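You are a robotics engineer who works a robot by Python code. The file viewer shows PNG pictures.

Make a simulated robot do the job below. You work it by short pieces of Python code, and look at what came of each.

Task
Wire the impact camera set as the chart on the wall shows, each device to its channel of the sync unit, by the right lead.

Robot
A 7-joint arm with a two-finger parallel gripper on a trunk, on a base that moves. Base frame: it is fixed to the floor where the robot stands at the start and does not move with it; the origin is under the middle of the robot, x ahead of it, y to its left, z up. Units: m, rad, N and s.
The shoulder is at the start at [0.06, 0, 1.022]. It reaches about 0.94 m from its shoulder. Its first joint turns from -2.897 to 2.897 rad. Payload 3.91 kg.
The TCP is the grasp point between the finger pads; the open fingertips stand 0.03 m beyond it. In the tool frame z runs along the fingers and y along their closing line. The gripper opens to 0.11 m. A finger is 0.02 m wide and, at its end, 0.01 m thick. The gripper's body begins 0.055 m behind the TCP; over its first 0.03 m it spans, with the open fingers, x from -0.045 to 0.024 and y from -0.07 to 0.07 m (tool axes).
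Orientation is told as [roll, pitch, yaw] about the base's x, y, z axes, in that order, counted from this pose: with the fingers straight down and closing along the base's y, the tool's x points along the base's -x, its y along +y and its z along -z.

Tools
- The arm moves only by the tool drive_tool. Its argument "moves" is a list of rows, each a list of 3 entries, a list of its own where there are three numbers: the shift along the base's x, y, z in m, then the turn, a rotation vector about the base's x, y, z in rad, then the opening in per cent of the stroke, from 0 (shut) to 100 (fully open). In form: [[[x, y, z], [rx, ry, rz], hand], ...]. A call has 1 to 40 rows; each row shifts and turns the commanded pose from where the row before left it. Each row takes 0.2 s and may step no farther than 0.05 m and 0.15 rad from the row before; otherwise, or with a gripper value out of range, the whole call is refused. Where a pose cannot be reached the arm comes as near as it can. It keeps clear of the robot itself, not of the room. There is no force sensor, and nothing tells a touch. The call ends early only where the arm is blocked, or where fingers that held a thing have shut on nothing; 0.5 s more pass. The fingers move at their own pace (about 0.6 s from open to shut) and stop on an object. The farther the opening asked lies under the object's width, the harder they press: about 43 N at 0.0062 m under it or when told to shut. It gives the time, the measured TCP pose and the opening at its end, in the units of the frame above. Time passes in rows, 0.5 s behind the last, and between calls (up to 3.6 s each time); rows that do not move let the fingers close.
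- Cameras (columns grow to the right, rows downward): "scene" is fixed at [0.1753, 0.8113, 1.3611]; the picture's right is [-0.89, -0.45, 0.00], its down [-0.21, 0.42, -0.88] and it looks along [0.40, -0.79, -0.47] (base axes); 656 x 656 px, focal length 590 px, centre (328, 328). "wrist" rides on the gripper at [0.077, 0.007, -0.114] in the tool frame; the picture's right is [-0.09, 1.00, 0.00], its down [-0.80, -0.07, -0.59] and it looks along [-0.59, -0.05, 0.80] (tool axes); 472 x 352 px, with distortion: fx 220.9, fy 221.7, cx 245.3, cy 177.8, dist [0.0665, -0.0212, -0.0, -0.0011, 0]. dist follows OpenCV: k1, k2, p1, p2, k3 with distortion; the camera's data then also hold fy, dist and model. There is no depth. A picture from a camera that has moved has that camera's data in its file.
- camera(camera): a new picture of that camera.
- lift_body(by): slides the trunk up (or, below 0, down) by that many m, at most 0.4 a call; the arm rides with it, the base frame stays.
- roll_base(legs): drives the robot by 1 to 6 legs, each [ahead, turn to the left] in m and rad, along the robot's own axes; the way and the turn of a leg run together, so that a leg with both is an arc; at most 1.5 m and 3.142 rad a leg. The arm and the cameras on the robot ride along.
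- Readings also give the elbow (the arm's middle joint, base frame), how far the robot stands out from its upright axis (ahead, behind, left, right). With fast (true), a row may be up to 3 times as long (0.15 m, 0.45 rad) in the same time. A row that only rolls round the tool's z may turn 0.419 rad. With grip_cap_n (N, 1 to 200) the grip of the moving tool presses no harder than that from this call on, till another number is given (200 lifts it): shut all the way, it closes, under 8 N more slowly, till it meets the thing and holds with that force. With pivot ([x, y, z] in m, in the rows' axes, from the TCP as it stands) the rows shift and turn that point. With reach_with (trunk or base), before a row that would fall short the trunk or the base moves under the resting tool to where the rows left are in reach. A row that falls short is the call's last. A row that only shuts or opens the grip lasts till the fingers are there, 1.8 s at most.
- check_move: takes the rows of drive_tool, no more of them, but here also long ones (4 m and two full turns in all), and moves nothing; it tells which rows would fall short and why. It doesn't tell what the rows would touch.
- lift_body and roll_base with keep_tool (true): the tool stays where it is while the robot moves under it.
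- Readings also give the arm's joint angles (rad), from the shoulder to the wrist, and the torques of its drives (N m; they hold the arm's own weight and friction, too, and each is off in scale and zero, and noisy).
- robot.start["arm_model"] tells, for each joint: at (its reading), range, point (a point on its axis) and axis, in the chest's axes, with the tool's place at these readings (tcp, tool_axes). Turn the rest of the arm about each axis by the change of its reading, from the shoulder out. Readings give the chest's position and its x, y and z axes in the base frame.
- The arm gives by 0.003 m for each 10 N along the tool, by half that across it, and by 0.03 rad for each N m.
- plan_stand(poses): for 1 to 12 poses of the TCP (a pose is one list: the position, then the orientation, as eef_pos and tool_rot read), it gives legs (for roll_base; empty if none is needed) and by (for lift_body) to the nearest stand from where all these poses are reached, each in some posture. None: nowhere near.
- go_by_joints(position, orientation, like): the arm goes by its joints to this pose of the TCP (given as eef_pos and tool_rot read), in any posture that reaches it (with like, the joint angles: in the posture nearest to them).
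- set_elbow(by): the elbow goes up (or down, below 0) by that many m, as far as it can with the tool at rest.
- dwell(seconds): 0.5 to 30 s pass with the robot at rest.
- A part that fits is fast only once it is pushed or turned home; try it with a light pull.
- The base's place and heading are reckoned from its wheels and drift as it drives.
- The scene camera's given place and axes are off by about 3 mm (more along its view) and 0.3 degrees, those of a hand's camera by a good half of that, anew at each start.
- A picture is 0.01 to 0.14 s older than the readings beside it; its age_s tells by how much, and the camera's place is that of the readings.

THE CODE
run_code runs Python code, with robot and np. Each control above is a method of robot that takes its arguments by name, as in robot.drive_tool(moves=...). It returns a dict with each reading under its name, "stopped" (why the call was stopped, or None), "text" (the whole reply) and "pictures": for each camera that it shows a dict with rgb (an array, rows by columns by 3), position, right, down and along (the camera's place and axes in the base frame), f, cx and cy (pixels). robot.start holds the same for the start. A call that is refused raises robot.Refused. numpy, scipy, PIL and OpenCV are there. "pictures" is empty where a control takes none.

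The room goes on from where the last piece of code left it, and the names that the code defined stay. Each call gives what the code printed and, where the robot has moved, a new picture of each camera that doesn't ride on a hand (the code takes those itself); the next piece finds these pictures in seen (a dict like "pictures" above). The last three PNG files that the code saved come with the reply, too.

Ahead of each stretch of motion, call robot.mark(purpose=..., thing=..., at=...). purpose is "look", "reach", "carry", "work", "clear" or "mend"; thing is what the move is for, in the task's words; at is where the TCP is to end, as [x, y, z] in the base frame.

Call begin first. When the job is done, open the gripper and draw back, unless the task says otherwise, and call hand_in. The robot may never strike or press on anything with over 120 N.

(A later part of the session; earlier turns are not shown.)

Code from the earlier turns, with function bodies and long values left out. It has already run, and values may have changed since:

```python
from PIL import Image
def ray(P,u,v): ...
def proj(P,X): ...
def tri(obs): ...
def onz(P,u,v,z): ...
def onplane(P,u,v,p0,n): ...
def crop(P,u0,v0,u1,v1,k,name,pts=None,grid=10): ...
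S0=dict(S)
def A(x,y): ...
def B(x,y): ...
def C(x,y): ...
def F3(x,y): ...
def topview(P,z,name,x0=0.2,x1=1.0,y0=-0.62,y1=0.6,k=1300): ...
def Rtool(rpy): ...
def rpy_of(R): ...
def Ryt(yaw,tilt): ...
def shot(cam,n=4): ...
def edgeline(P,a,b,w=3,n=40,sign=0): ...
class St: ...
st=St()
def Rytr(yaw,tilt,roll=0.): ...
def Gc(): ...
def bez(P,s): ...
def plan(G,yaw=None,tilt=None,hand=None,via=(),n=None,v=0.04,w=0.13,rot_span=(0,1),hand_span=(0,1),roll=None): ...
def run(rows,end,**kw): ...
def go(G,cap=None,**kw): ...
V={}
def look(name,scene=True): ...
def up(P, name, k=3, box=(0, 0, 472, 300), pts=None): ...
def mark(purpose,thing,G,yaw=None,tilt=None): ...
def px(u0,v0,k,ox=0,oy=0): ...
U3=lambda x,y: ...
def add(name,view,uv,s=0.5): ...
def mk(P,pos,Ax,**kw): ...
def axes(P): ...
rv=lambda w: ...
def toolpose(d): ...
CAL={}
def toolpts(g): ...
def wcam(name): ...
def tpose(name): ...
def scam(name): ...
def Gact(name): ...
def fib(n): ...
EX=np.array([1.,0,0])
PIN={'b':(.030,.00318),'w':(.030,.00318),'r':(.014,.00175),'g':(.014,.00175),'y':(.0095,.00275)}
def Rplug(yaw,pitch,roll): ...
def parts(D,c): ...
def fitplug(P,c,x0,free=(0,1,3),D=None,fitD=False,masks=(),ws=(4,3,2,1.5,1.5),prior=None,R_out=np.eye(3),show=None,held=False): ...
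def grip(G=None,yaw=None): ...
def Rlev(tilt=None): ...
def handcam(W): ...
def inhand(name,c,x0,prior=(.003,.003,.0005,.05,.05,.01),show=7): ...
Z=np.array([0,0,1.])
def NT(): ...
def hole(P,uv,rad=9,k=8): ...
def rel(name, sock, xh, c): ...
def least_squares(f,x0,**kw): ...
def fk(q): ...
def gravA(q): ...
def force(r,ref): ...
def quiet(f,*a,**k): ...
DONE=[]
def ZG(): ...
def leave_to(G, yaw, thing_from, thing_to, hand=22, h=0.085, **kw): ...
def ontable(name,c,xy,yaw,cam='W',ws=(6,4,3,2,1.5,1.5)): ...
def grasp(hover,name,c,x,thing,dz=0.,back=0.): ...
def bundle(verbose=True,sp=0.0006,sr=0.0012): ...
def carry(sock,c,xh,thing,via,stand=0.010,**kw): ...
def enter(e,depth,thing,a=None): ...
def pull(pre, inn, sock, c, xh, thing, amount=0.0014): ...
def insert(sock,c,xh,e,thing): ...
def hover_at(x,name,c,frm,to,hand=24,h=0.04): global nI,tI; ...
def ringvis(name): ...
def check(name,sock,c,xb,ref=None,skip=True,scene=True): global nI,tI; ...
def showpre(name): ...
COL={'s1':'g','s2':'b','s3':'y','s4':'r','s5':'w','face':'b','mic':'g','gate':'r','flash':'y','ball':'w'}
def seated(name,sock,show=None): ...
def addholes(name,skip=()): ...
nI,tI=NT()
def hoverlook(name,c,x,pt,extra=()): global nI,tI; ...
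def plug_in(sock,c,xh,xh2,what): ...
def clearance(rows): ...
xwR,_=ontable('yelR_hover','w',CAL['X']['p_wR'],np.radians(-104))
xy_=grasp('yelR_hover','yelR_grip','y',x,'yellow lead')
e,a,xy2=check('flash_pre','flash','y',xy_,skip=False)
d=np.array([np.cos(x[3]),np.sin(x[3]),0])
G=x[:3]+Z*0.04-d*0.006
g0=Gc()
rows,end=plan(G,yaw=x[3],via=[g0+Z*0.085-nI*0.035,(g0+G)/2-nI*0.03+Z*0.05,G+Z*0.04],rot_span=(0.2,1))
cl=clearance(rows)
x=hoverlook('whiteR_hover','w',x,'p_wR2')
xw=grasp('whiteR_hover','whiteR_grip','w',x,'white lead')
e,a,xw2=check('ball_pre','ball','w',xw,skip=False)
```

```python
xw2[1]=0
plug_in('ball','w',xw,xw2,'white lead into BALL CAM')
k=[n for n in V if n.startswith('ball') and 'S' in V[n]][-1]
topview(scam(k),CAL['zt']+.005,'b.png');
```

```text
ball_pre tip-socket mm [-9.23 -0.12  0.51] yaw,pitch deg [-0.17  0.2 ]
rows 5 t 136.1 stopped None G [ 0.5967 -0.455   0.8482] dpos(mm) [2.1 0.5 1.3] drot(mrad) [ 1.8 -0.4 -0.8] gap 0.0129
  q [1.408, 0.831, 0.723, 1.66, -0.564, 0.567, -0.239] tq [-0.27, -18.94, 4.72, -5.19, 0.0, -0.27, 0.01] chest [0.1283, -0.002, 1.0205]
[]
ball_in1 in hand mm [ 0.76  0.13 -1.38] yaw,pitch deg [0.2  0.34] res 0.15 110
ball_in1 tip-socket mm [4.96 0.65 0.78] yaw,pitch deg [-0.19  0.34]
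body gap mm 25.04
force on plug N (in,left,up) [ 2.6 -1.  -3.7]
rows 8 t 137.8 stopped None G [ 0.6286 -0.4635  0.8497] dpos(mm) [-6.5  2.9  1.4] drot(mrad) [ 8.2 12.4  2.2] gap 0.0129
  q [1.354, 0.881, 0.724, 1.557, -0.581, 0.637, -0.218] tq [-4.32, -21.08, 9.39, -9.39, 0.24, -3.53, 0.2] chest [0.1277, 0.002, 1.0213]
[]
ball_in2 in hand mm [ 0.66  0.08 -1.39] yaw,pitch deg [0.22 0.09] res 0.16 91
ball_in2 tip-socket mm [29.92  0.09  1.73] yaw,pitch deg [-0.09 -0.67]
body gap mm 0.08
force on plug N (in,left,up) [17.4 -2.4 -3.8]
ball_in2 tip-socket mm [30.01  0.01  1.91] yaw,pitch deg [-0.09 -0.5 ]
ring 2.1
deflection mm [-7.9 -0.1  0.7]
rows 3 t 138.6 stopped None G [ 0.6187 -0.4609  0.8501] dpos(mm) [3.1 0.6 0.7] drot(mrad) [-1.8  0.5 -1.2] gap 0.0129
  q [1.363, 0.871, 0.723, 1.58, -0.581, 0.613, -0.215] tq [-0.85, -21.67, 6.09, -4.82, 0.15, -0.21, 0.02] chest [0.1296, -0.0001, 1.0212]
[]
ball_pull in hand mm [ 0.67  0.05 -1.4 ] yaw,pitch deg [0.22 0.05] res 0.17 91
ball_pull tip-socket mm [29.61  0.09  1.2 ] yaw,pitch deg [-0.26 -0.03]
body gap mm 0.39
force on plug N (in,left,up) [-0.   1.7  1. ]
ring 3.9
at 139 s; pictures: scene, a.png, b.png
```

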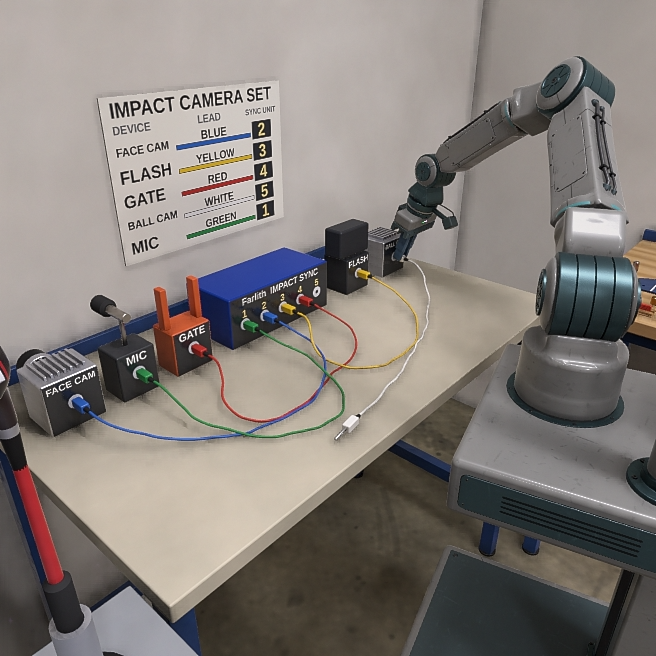

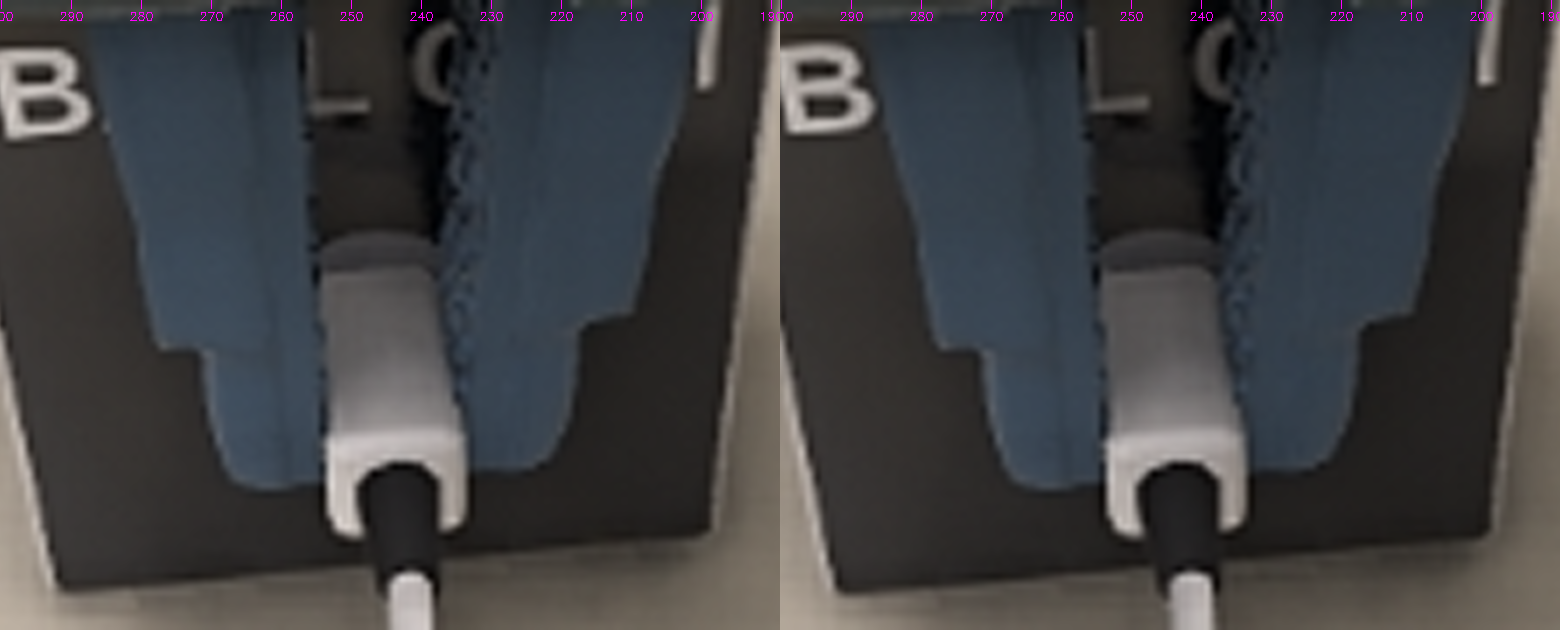

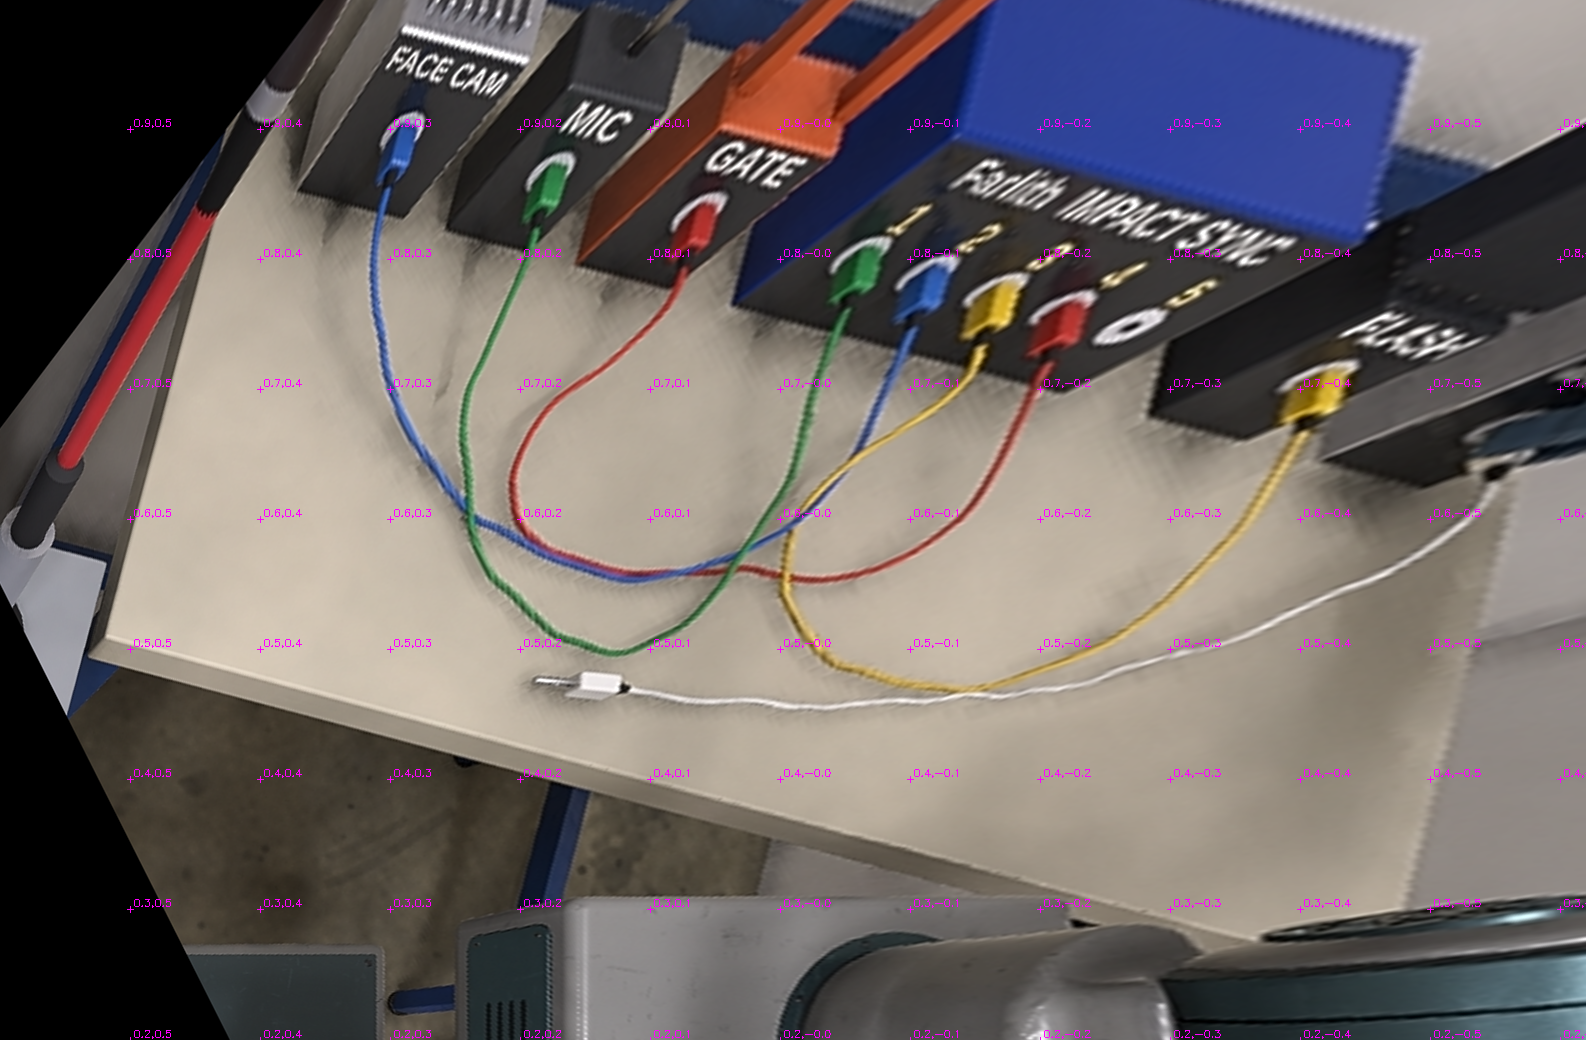

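```python
force(V['ball_pull']['r'],V['ball_in1']['r'])
x,_=ontable('ball_pull','w',[0.472,0.141],np.radians(85),'S')
crop(scam('ball_pull'),320,400,380,455,16,'b.png',proj(CAL['cs']['S'],[x[:3]+Rplug(*x[3:])@EX*s for s in(-.027,.015,.045)]));
d=np.array([np.cos(x[3]),np.sin(x[3]),0])
g0=Gc(); G=x[:3]+Z*0.04-d*0.002
st.hand=24.
rows,end=plan(G,yaw=x[3],hand=19,hand_span=(.4,.41),via=[g0+Z*0.09-nI*0.05,(g0+G)/2+nI*0.0+Z*0.06,G+Z*0.045+nI*0.045],rot_span=(0.2,1))
st.hand=0.
p=st.p.copy();R=st.R.copy();ds=[]
for r_ in rows+[[[0,0,-0.02],[0,0,0],19.]]*2:
    p=p+r_[0];R=rv(np.array(r_[1],float))@R; ds.append(np.linalg.norm(p-R[:,2]*.205-[.189,0,1.022]))
print(np.round(ds,3)); print(clearance(rows))
print(robot.check_move(moves=rows+[[[0,0,-0.02],[0,0,0],19.]]*2)['text'])
```

```text
force on plug N (in,left,up) [-2.6  2.6  4.5]
ball_pull w [0.4724 0.1442 0.8095] 85.42 0.27 75
[0.564 0.561 0.556 0.548 0.538 0.526 0.511 0.495 0.475 0.454 0.431 0.407
 0.384 0.361 0.341 0.323 0.308 0.297 0.289 0.285 0.283 0.283 0.284 0.285
 0.286 0.287 0.288 0.288 0.288 0.285 0.284]
[  7.  11.  18.  27.  37.  48.  57.  67.  76.  85.  94. 103. 112. 121.
 131. 141. 151. 161. 172. 182. 192. 202. 211. 220. 228. 232. 233. 234.
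 235.]
every row is in reach
at 139 s; pictures: scene, b.png
```

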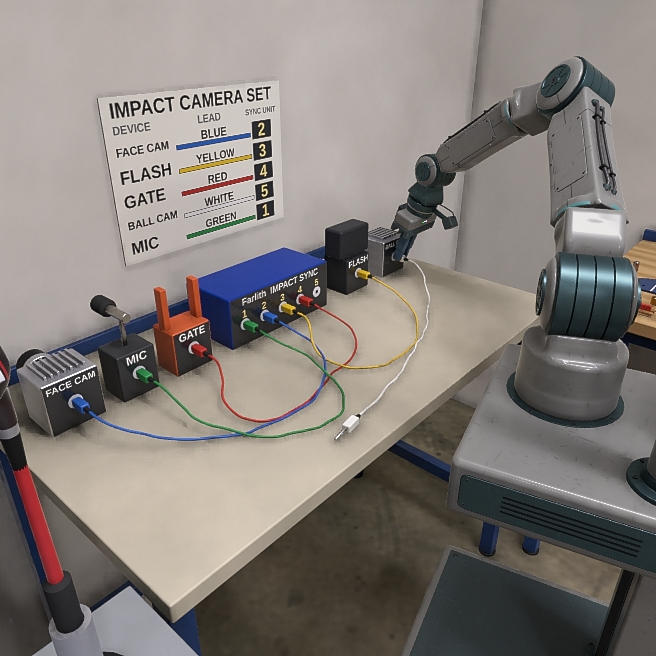

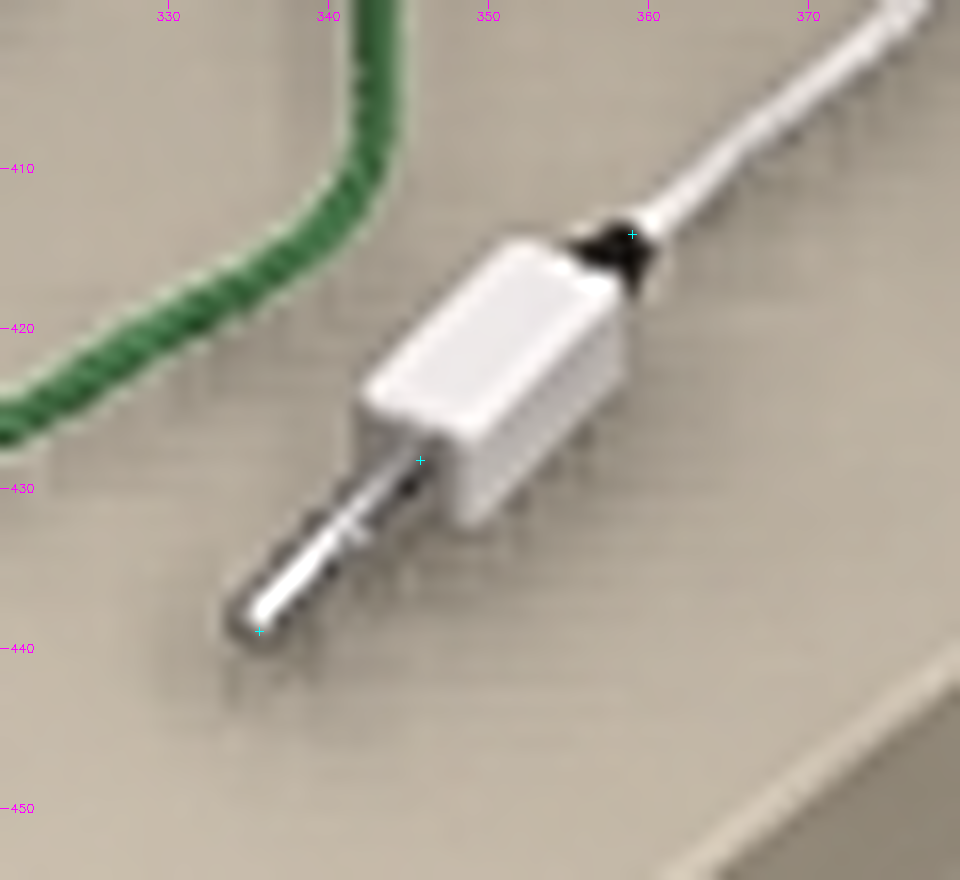

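```python
DONE.append('ball')
mark('clear','white lead',g0)
run([[[0,0,0],[0,0,0],24.]],(st.p,st.R,st.yaw,st.tilt,24.,st.roll))
rows,end=plan(G,yaw=np.radians(84.5),hand=19,hand_span=(.4,.41),via=[g0+Z*0.09-nI*0.05,(g0+G)/2+nI*0.01+Z*0.06,G+Z*0.045+nI*0.055],rot_span=(0.2,1))
t=robot.check_move(moves=rows)['text']; assert t.startswith('every'),t
mark('reach','white lead',G,x[3]); run(rows,end)
add('p_wL2','S',proj(CAL['cs']['S'],x[:3]),.6)
x=hoverlook('whiteL_hover','w',x,'p_wL2')
```

```text
rows 1 t 139.2 stopped None G [ 0.6187 -0.4609  0.8501] dpos(mm) [2.3 0.2 0.1] drot(mrad) [-2.2  2.7  5.5] gap 0.0269
  q [1.367, 0.871, 0.728, 1.58, -0.581, 0.614, -0.223] tq [0.28, -20.63, 5.52, -5.4, 0.06, -0.22, 0.01] chest [0.1292, 0.0001, 1.0213]
rows 29 t 145.5 stopped None G [0.4722 0.1422 0.8495] dpos(mm) [0.7 1.  1.3] drot(mrad) [ 1.8 -1.1  5.9] gap 0.0206
  q [0.841, 0.562, 1.216, 2.546, -0.714, 0.309, -0.524] tq [0.34, -9.42, 3.98, -3.19, 0.04, -0.18, 0.03] chest [0.1292, 0.0002, 1.021]
[]
whiteL_hover w [0.4719 0.1449 0.8095] 84.48 0.26 167
cost 75.4 n 410 zt,hp,hs,yaw,d,pitch [ 0.8041  0.0054  0.043  -0.2585  0.7352  0.05  ]
rolled rms 0.24 [('p_yL', array([-1. , -0.3]))] [ 0.1 -0.3  0.1 -0.3 -0.4 -0. ]
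whiteL_hover rms 0.01 [] [ 0.1 -0.  -0.  -0.  -0.  -0. ]
whiteL_hover w [0.472  0.1448 0.8095] 84.48 0.26 167
at 145 s; pictures: scene, b.png
```

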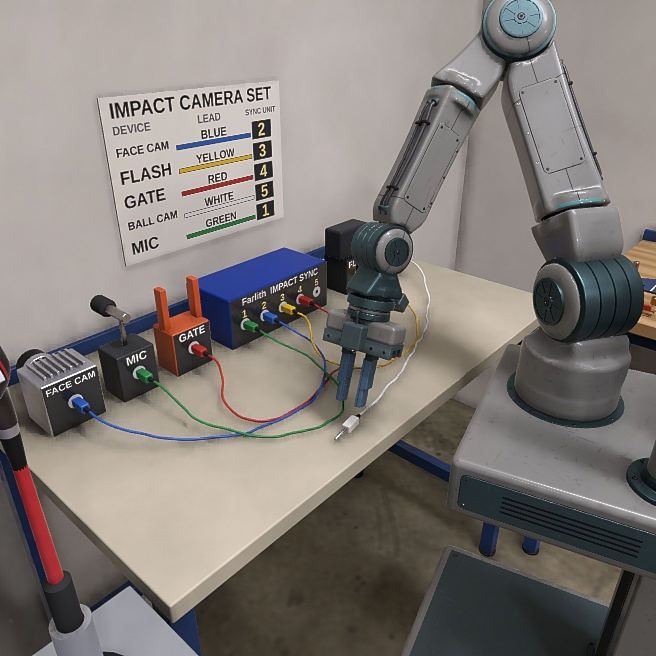

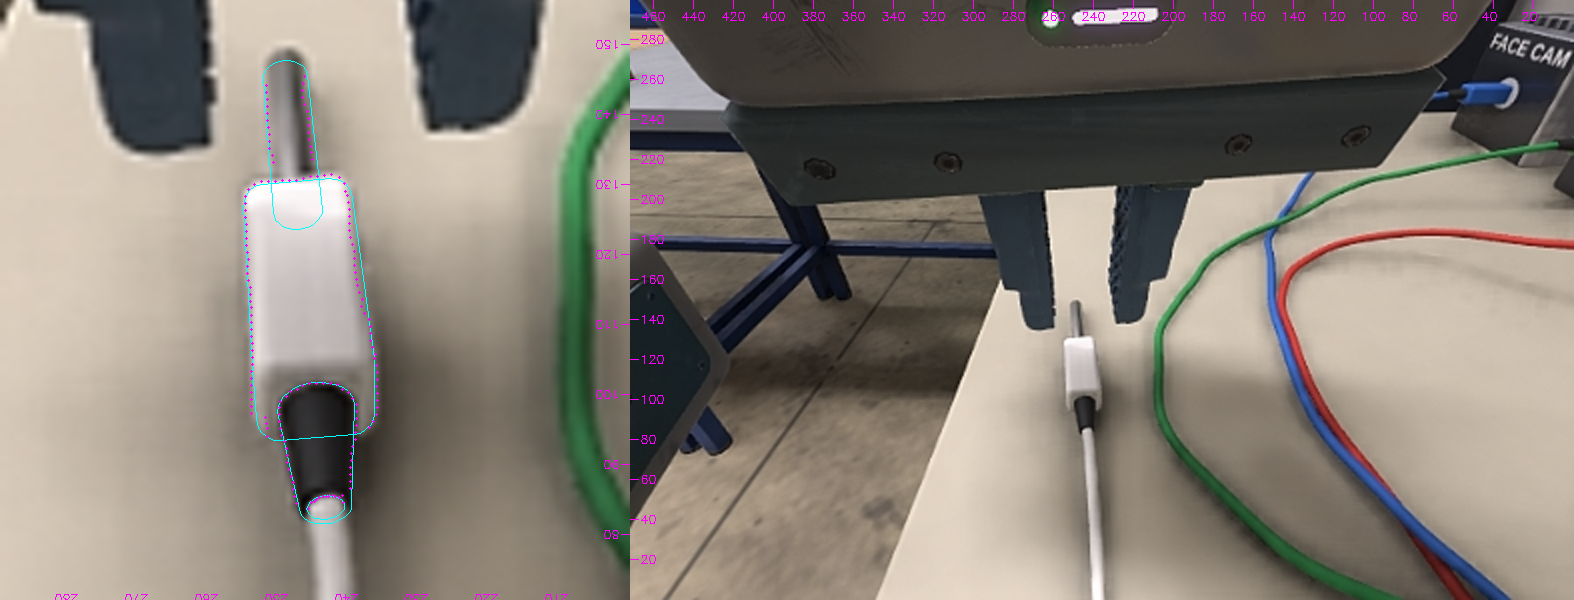

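```python
xw=grasp('whiteL_hover','whiteL_grip','w',x,'white lead')
assert 0.0115<st.r['finger_gap']<0.0145 and abs(xw[0])<0.002 and not st.r['stopped']
carry('s5','w',xw,'white lead to channel 5',lambda g0,G:[g0+Z*0.13+nI*0.03,(g0+G)/2+Z*0.16+nI*0.04,G-nI*0.035+Z*0.07])
e,a,xw2=check('s5_pre','s5','w',xw,skip=False); showpre('s5_pre')
```

```text
off [1.156  0.8517 0.8471]
rows 7 t 147.4 stopped None G [0.4708 0.1439 0.81  ] dpos(mm) [ 1.7 -0.6  0.4] drot(mrad) [-1.2 -0.8  1.8] gap 0.0127
  q [0.581, 0.559, 0.904, 2.562, -0.826, 0.136, -0.438] tq [-0.01, -11.05, 3.15, -2.05, -0.04, -0.28, 0.06] chest [0.1292, 0.0004, 1.021]
z0 -0.0012847012128091029
whiteL_grip in hand mm [-0.3   0.26 -0.36] yaw,pitch deg [0.82 0.27] res 0.15 103
every row is in reach
rows 22 t 152.2 stopped None G [ 0.6554 -0.1813  0.8475] dpos(mm) [1.3 0.5 0.2] drot(mrad) [ 5.5 -1.4  3.6] gap 0.0127
  q [0.763, 0.511, 0.442, 2.117, -0.661, 0.257, 0.469] tq [-0.34, -15.63, 1.95, -5.32, -0.17, -0.28, 0.06] chest [0.1289, 0.0002, 1.0219]
[('s_s5', [0.1, 0.1], 45)]
s5_pre in hand mm [-0.41  0.   -0.22] yaw,pitch deg [0.48 0.31] res 0.13 113
s5_pre tip-socket mm [-9.94 -0.32  0.7 ] yaw,pitch deg [0.03 0.33]
body gap mm 39.94
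at 152 s; pictures: scene, a.png, b.png
```

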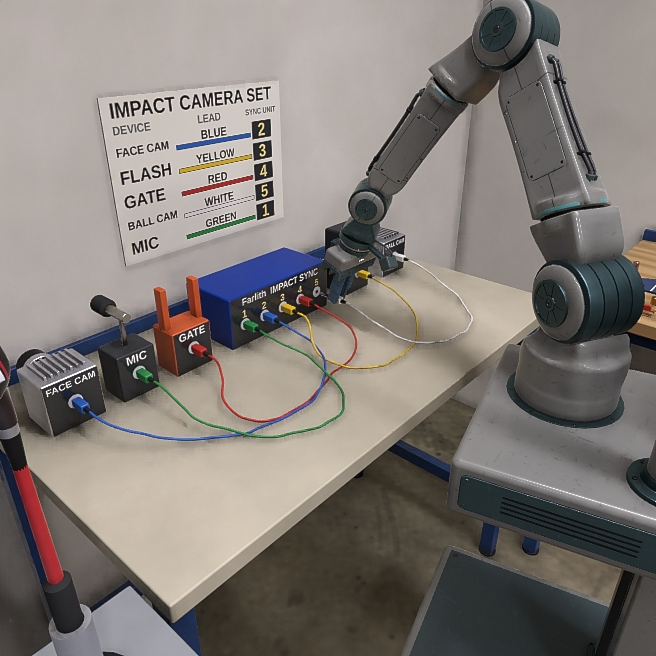

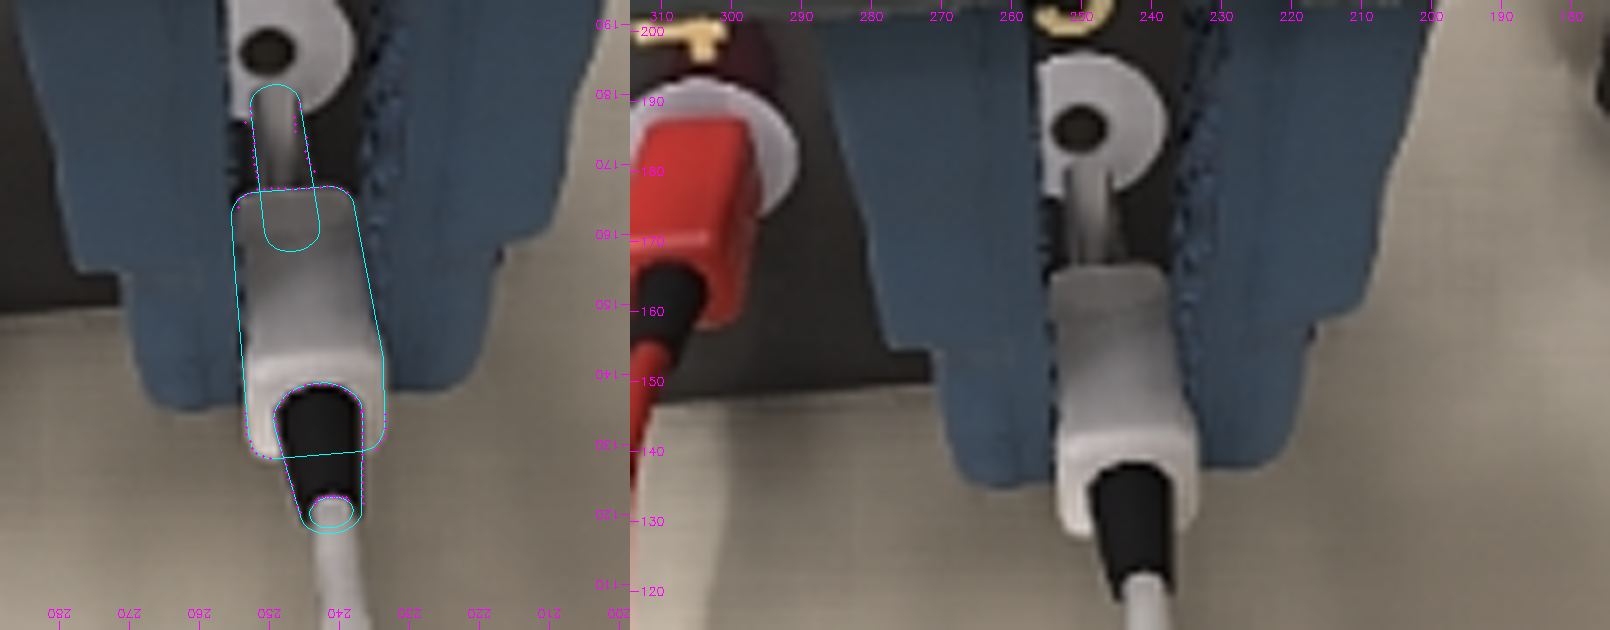

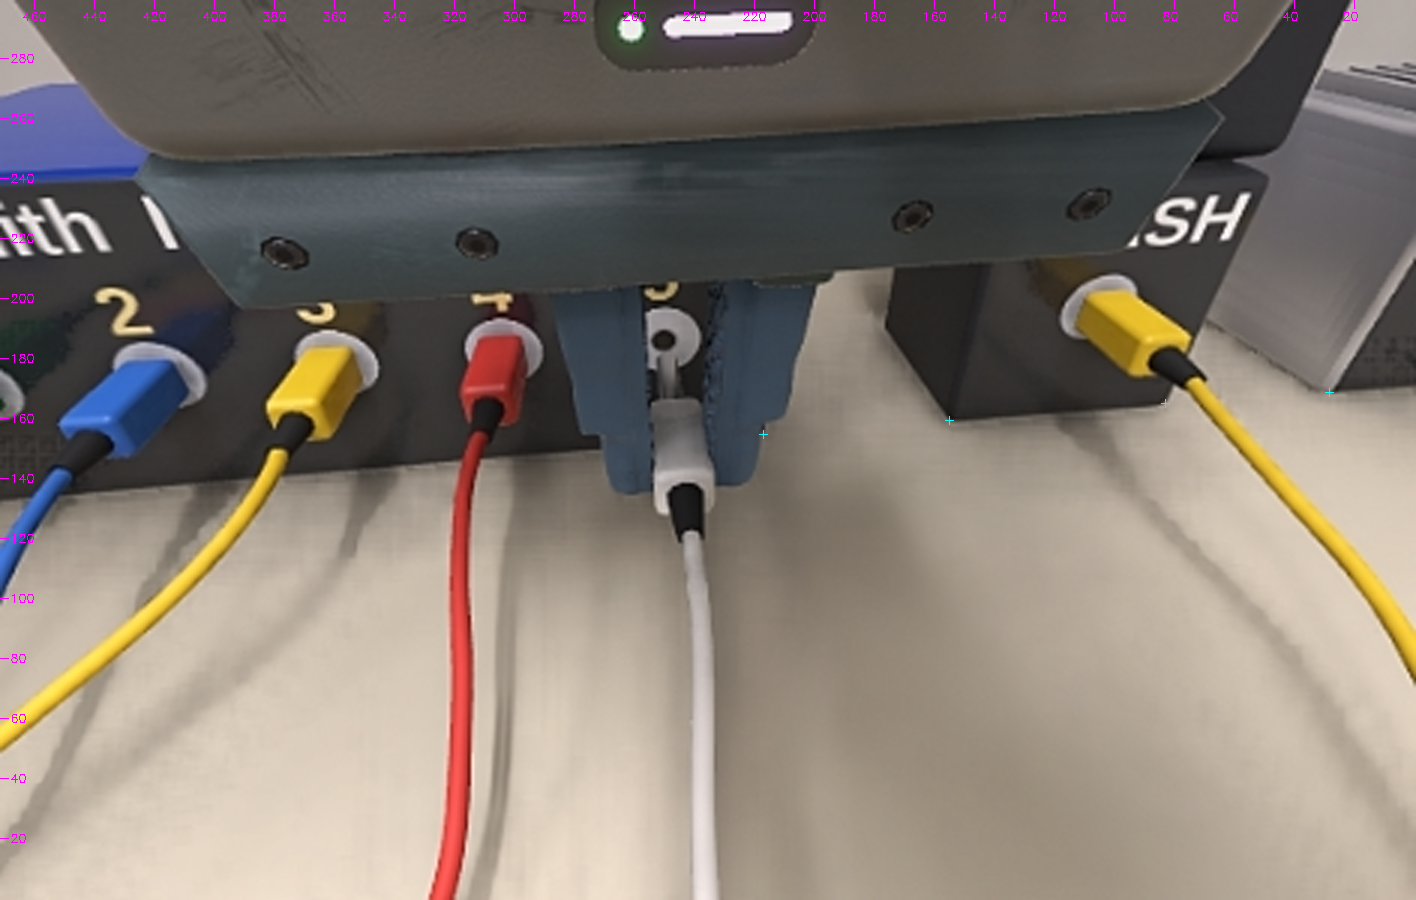

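```python
xw2[1]=0.0001
plug_in('s5','w',xw,xw2,'white lead into channel 5')
```

```text
s5_pre tip-socket mm [-9.89 -0.22  0.61] yaw,pitch deg [0.03 0.31]
rows 5 t 153.5 stopped None G [ 0.6698 -0.1849  0.8472] dpos(mm) [ 1.7 -0.3 -0.2] drot(mrad) [ 5.5 -1.4  3.6] gap 0.0127
  q [0.759, 0.539, 0.45, 2.066, -0.653, 0.284, 0.457] tq [-0.63, -16.29, 1.96, -4.43, -0.2, -0.44, 0.1] chest [0.1291, 0.0001, 1.022]
[]
s5_in1 in hand mm [-0.49 -0.03 -0.24] yaw,pitch deg [0.25 0.17] res 0.14 110
s5_in1 tip-socket mm [ 5.05 -0.34  1.06] yaw,pitch deg [-0.02  0.15]
body gap mm 24.95
force on plug N (in,left,up) [-2.   0.5  0.7]
rows 8 t 155.2 stopped None G [ 0.7017 -0.1933  0.8487] dpos(mm) [-7.8  2.8  0.1] drot(mrad) [ 7.3 12.6  2.9] gap 0.0127
  q [0.756, 0.595, 0.471, 1.965, -0.63, 0.36, 0.426] tq [-0.4, -18.47, 3.65, -12.8, -0.69, -3.64, -0.01] chest [0.1278, 0.0007, 1.0213]
[]
s5_in2 in hand mm [-0.44 -0.02 -0.27] yaw,pitch deg [0.23 0.22] res 0.17 95
s5_in2 tip-socket mm [28.83 -0.27  1.26] yaw,pitch deg [-0.01 -0.55]
body gap mm 1.17
force on plug N (in,left,up) [17.3 -0.9 -3. ]
s5_in2 tip-socket mm [28.91 -0.16  1.3 ] yaw,pitch deg [-0.01 -0.48]
ring 3.9
deflection mm [-9.1 -0.1  0.1]
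rows 3 t 156.0 stopped None G [ 0.6908 -0.1906  0.8485] dpos(mm) [ 2.7  0.3 -0.2] drot(mrad) [ 4.6 -1.1  3.2] gap 0.0127
  q [0.749, 0.583, 0.457, 1.984, -0.637, 0.33, 0.436] tq [-0.59, -17.81, 2.64, -4.2, -0.11, -0.07, 0.02] chest [0.1294, -0.0002, 1.0223]
[]
s5_pull in hand mm [-0.51 -0.02 -0.2 ] yaw,pitch deg [0.23 0.31] res 0.14 91
s5_pull tip-socket mm [28.73 -0.24  1.53] yaw,pitch deg [-0.04  0.27]
body gap mm 1.27
force on plug N (in,left,up) [-4.3  0.9  2.7]
ring 4.2
at 156 s; pictures: scene, a.png
```

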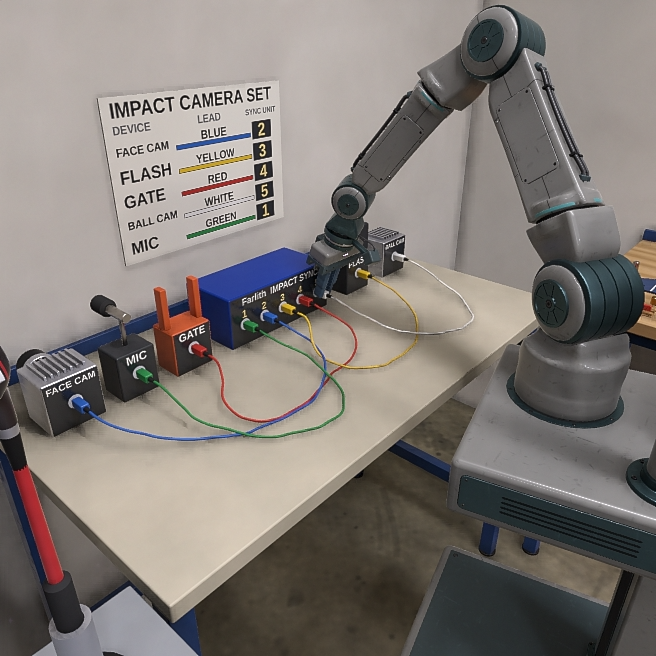

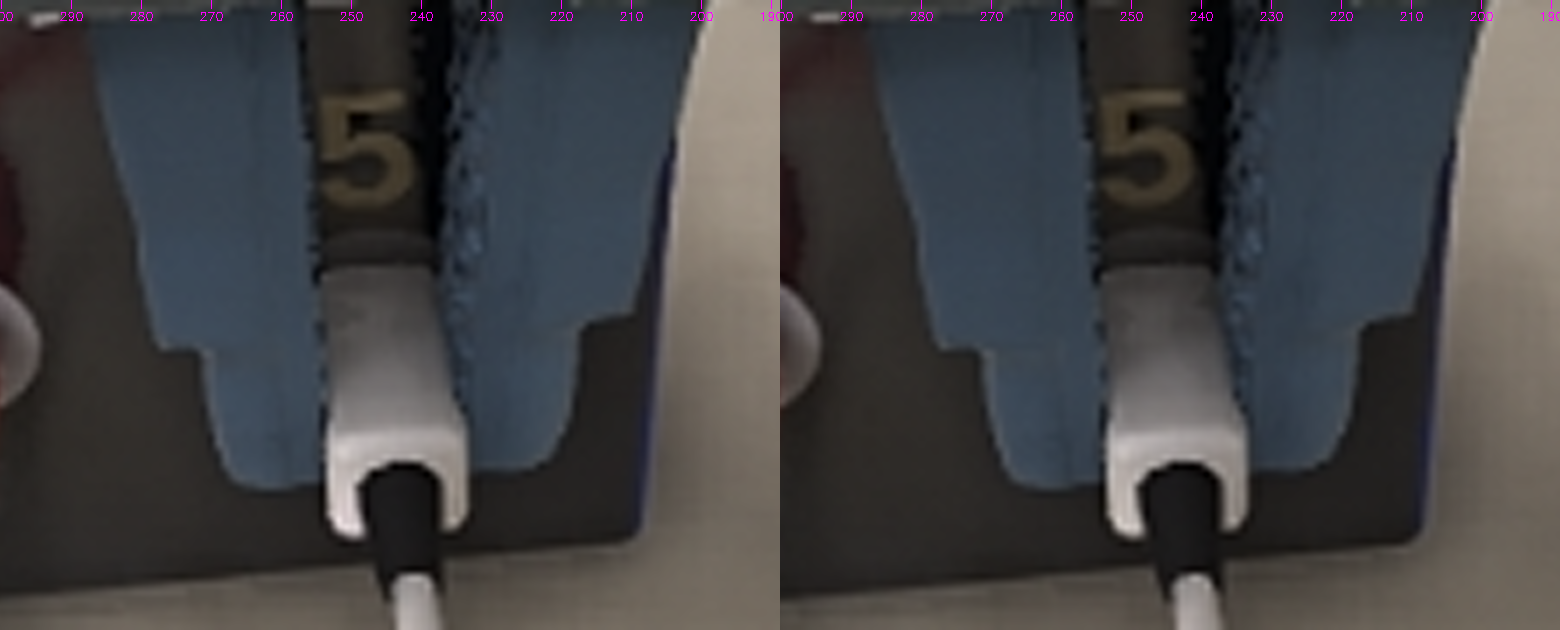

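```python
DONE.append('s5')
g0=Gc(); G=g0-nI*0.17+Z*0.14
mark('clear','white lead',G)
rows0=[[[0,0,0],[0,0,0],24.]]; st.hand=24.
rows,end=plan(G,hand=100,hand_span=(.4,1),via=[g0+Z*0.08-nI*0.035],v=0.035)
run(rows0+rows,end)
W=look('end'); up(W,'a.png')
Se=scam('end'); im=np.vstack([crop(Se,40,325,230,425,8,None),crop(Se,230,240,420,340,8,None)]); Image.fromarray(im).save('b.png')
```

```text
rows 10 t 158.7 stopped None G [ 0.5264 -0.1471  0.9885] dpos(mm) [ 2.   1.3 -0.1] drot(mrad) [-1.9  3.7 -0.5] gap 0.1096
  q [1.419, -0.164, 0.897, 2.372, 0.393, 0.565, -0.545] tq [0.38, -2.58, -0.88, -6.55, 0.01, -0.14, 0.09] chest [0.1297, 0.0006, 1.0213]
 cam in cmd tool [  73.5471    7.8589 -115.9214] [-0.5896 -0.0529  0.806 ] [-0.0857  0.9963  0.0026]
at 159 s; pictures: scene, a.png, b.png
```

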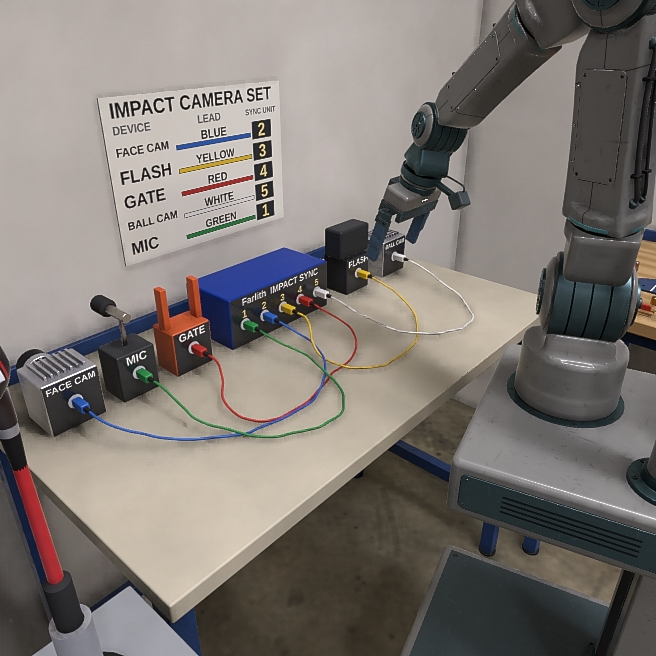

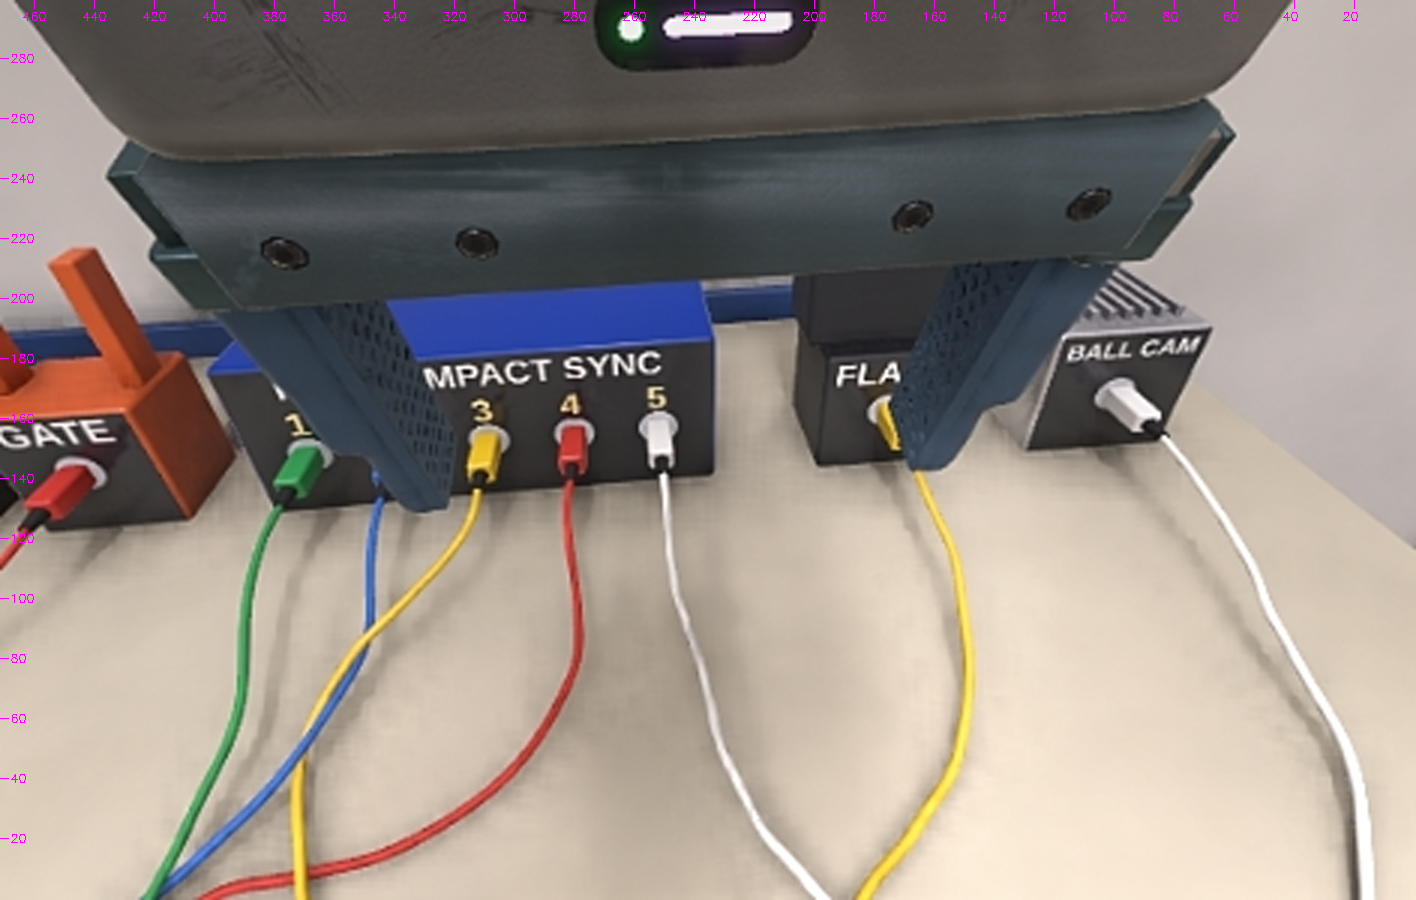

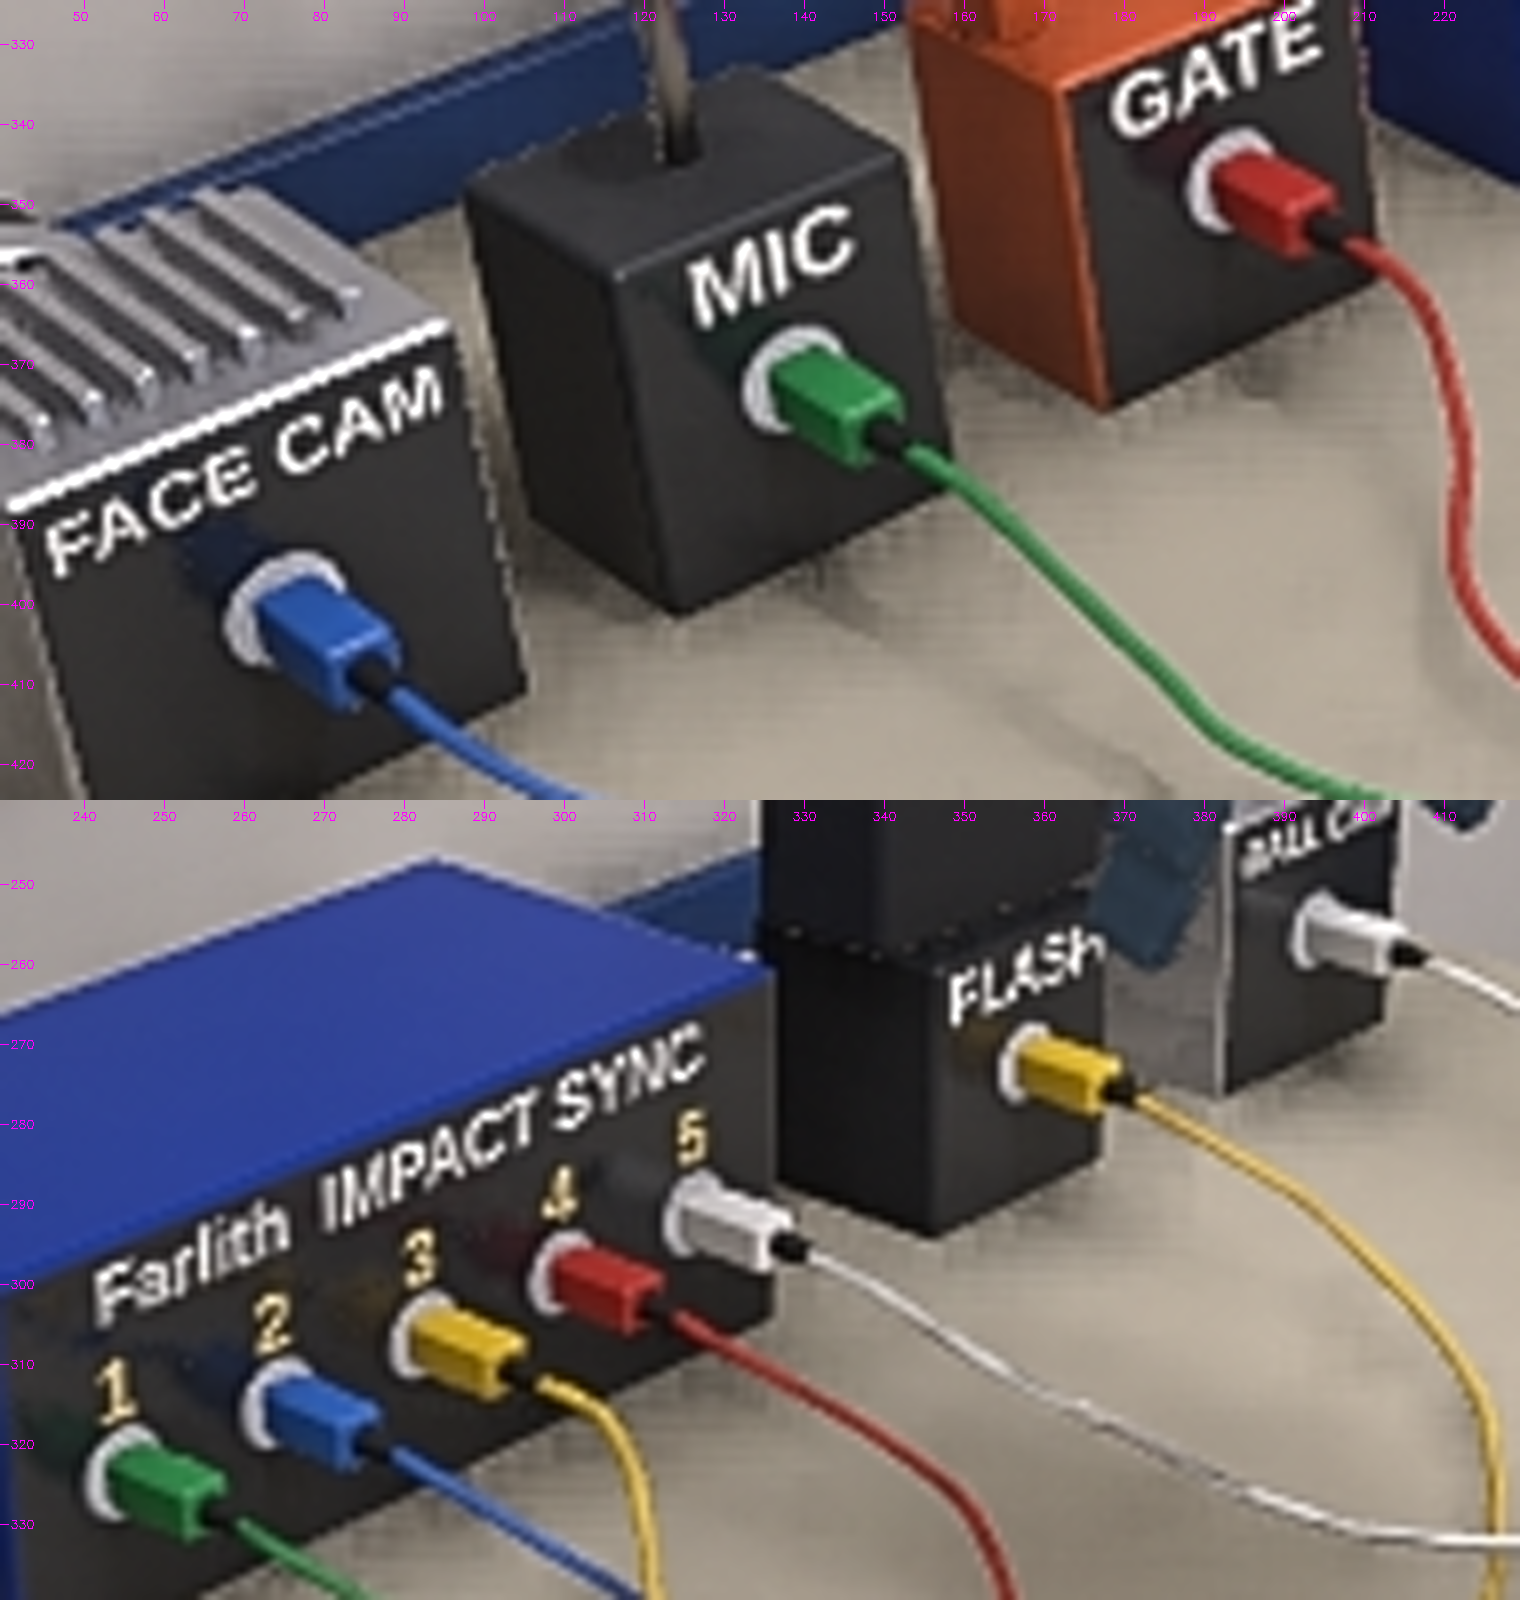

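```python
def standout(P,sock):
    c=COL[sock]; ce=CAL['X']['s_'+sock]-nI*0.0153+Z*.0004; Rn=Rplug(CAL['yaw'],0,0); Pl=mk(P,(P['position']-ce)@Rn,Rn.T@axes(P))
    keep=PIN[c]; PIN[c]=(0.0005,0.0002)
    try: x,rms,n,im=fitplug(Pl,c,np.zeros(6),free=(0,),ws=(2,1.5,1.2))
    finally: PIN[c]=keep
    return round(float(-x[0]*1e3),1)
print('scene',{s:standout(Se,s) for s in COL})
print('wrist',{s:standout(wcam('end'),s) for s in('gate','s1','s3','s4','s5','ball')})
d=np.abs(Se['flt']-S0['flt']).mean(2); Image.fromarray(np.clip(d*4,0,255).astype(np.uint8)).resize((984,984)).save('a.png')
```

```text
scene {'s1': -0.6, 's2': -0.2, 's3': -0.6, 's4': -0.5, 's5': -0.7, 'face': -0.1, 'mic': -0.2, 'gate': -0.1, 'flash': -0.3, 'ball': -1.0}
wrist {'gate': 0.2, 's1': -0.3, 's3': -0.3, 's4': -1.0, 's5': -0.5, 'ball': -1.5}
at 159 s; pictures: a.png
```

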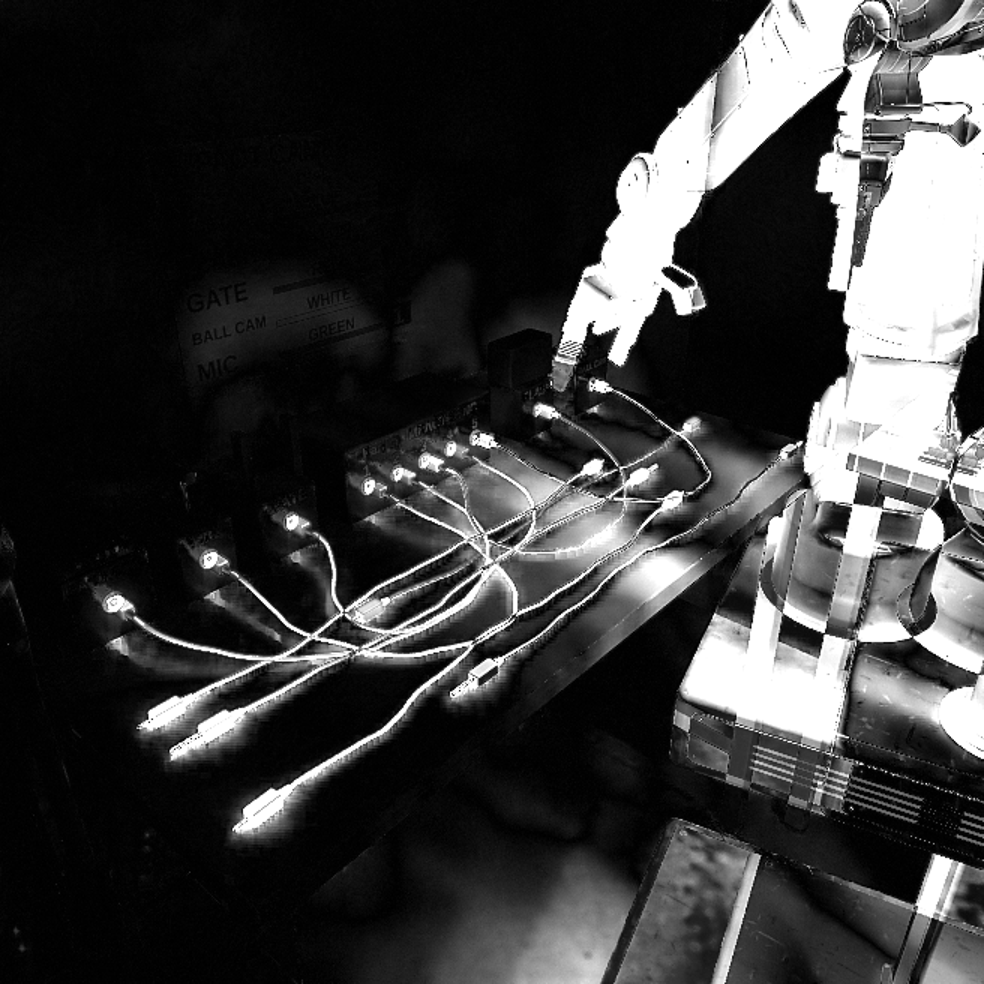

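Request:
hand_in()

```text
Handed in.
```

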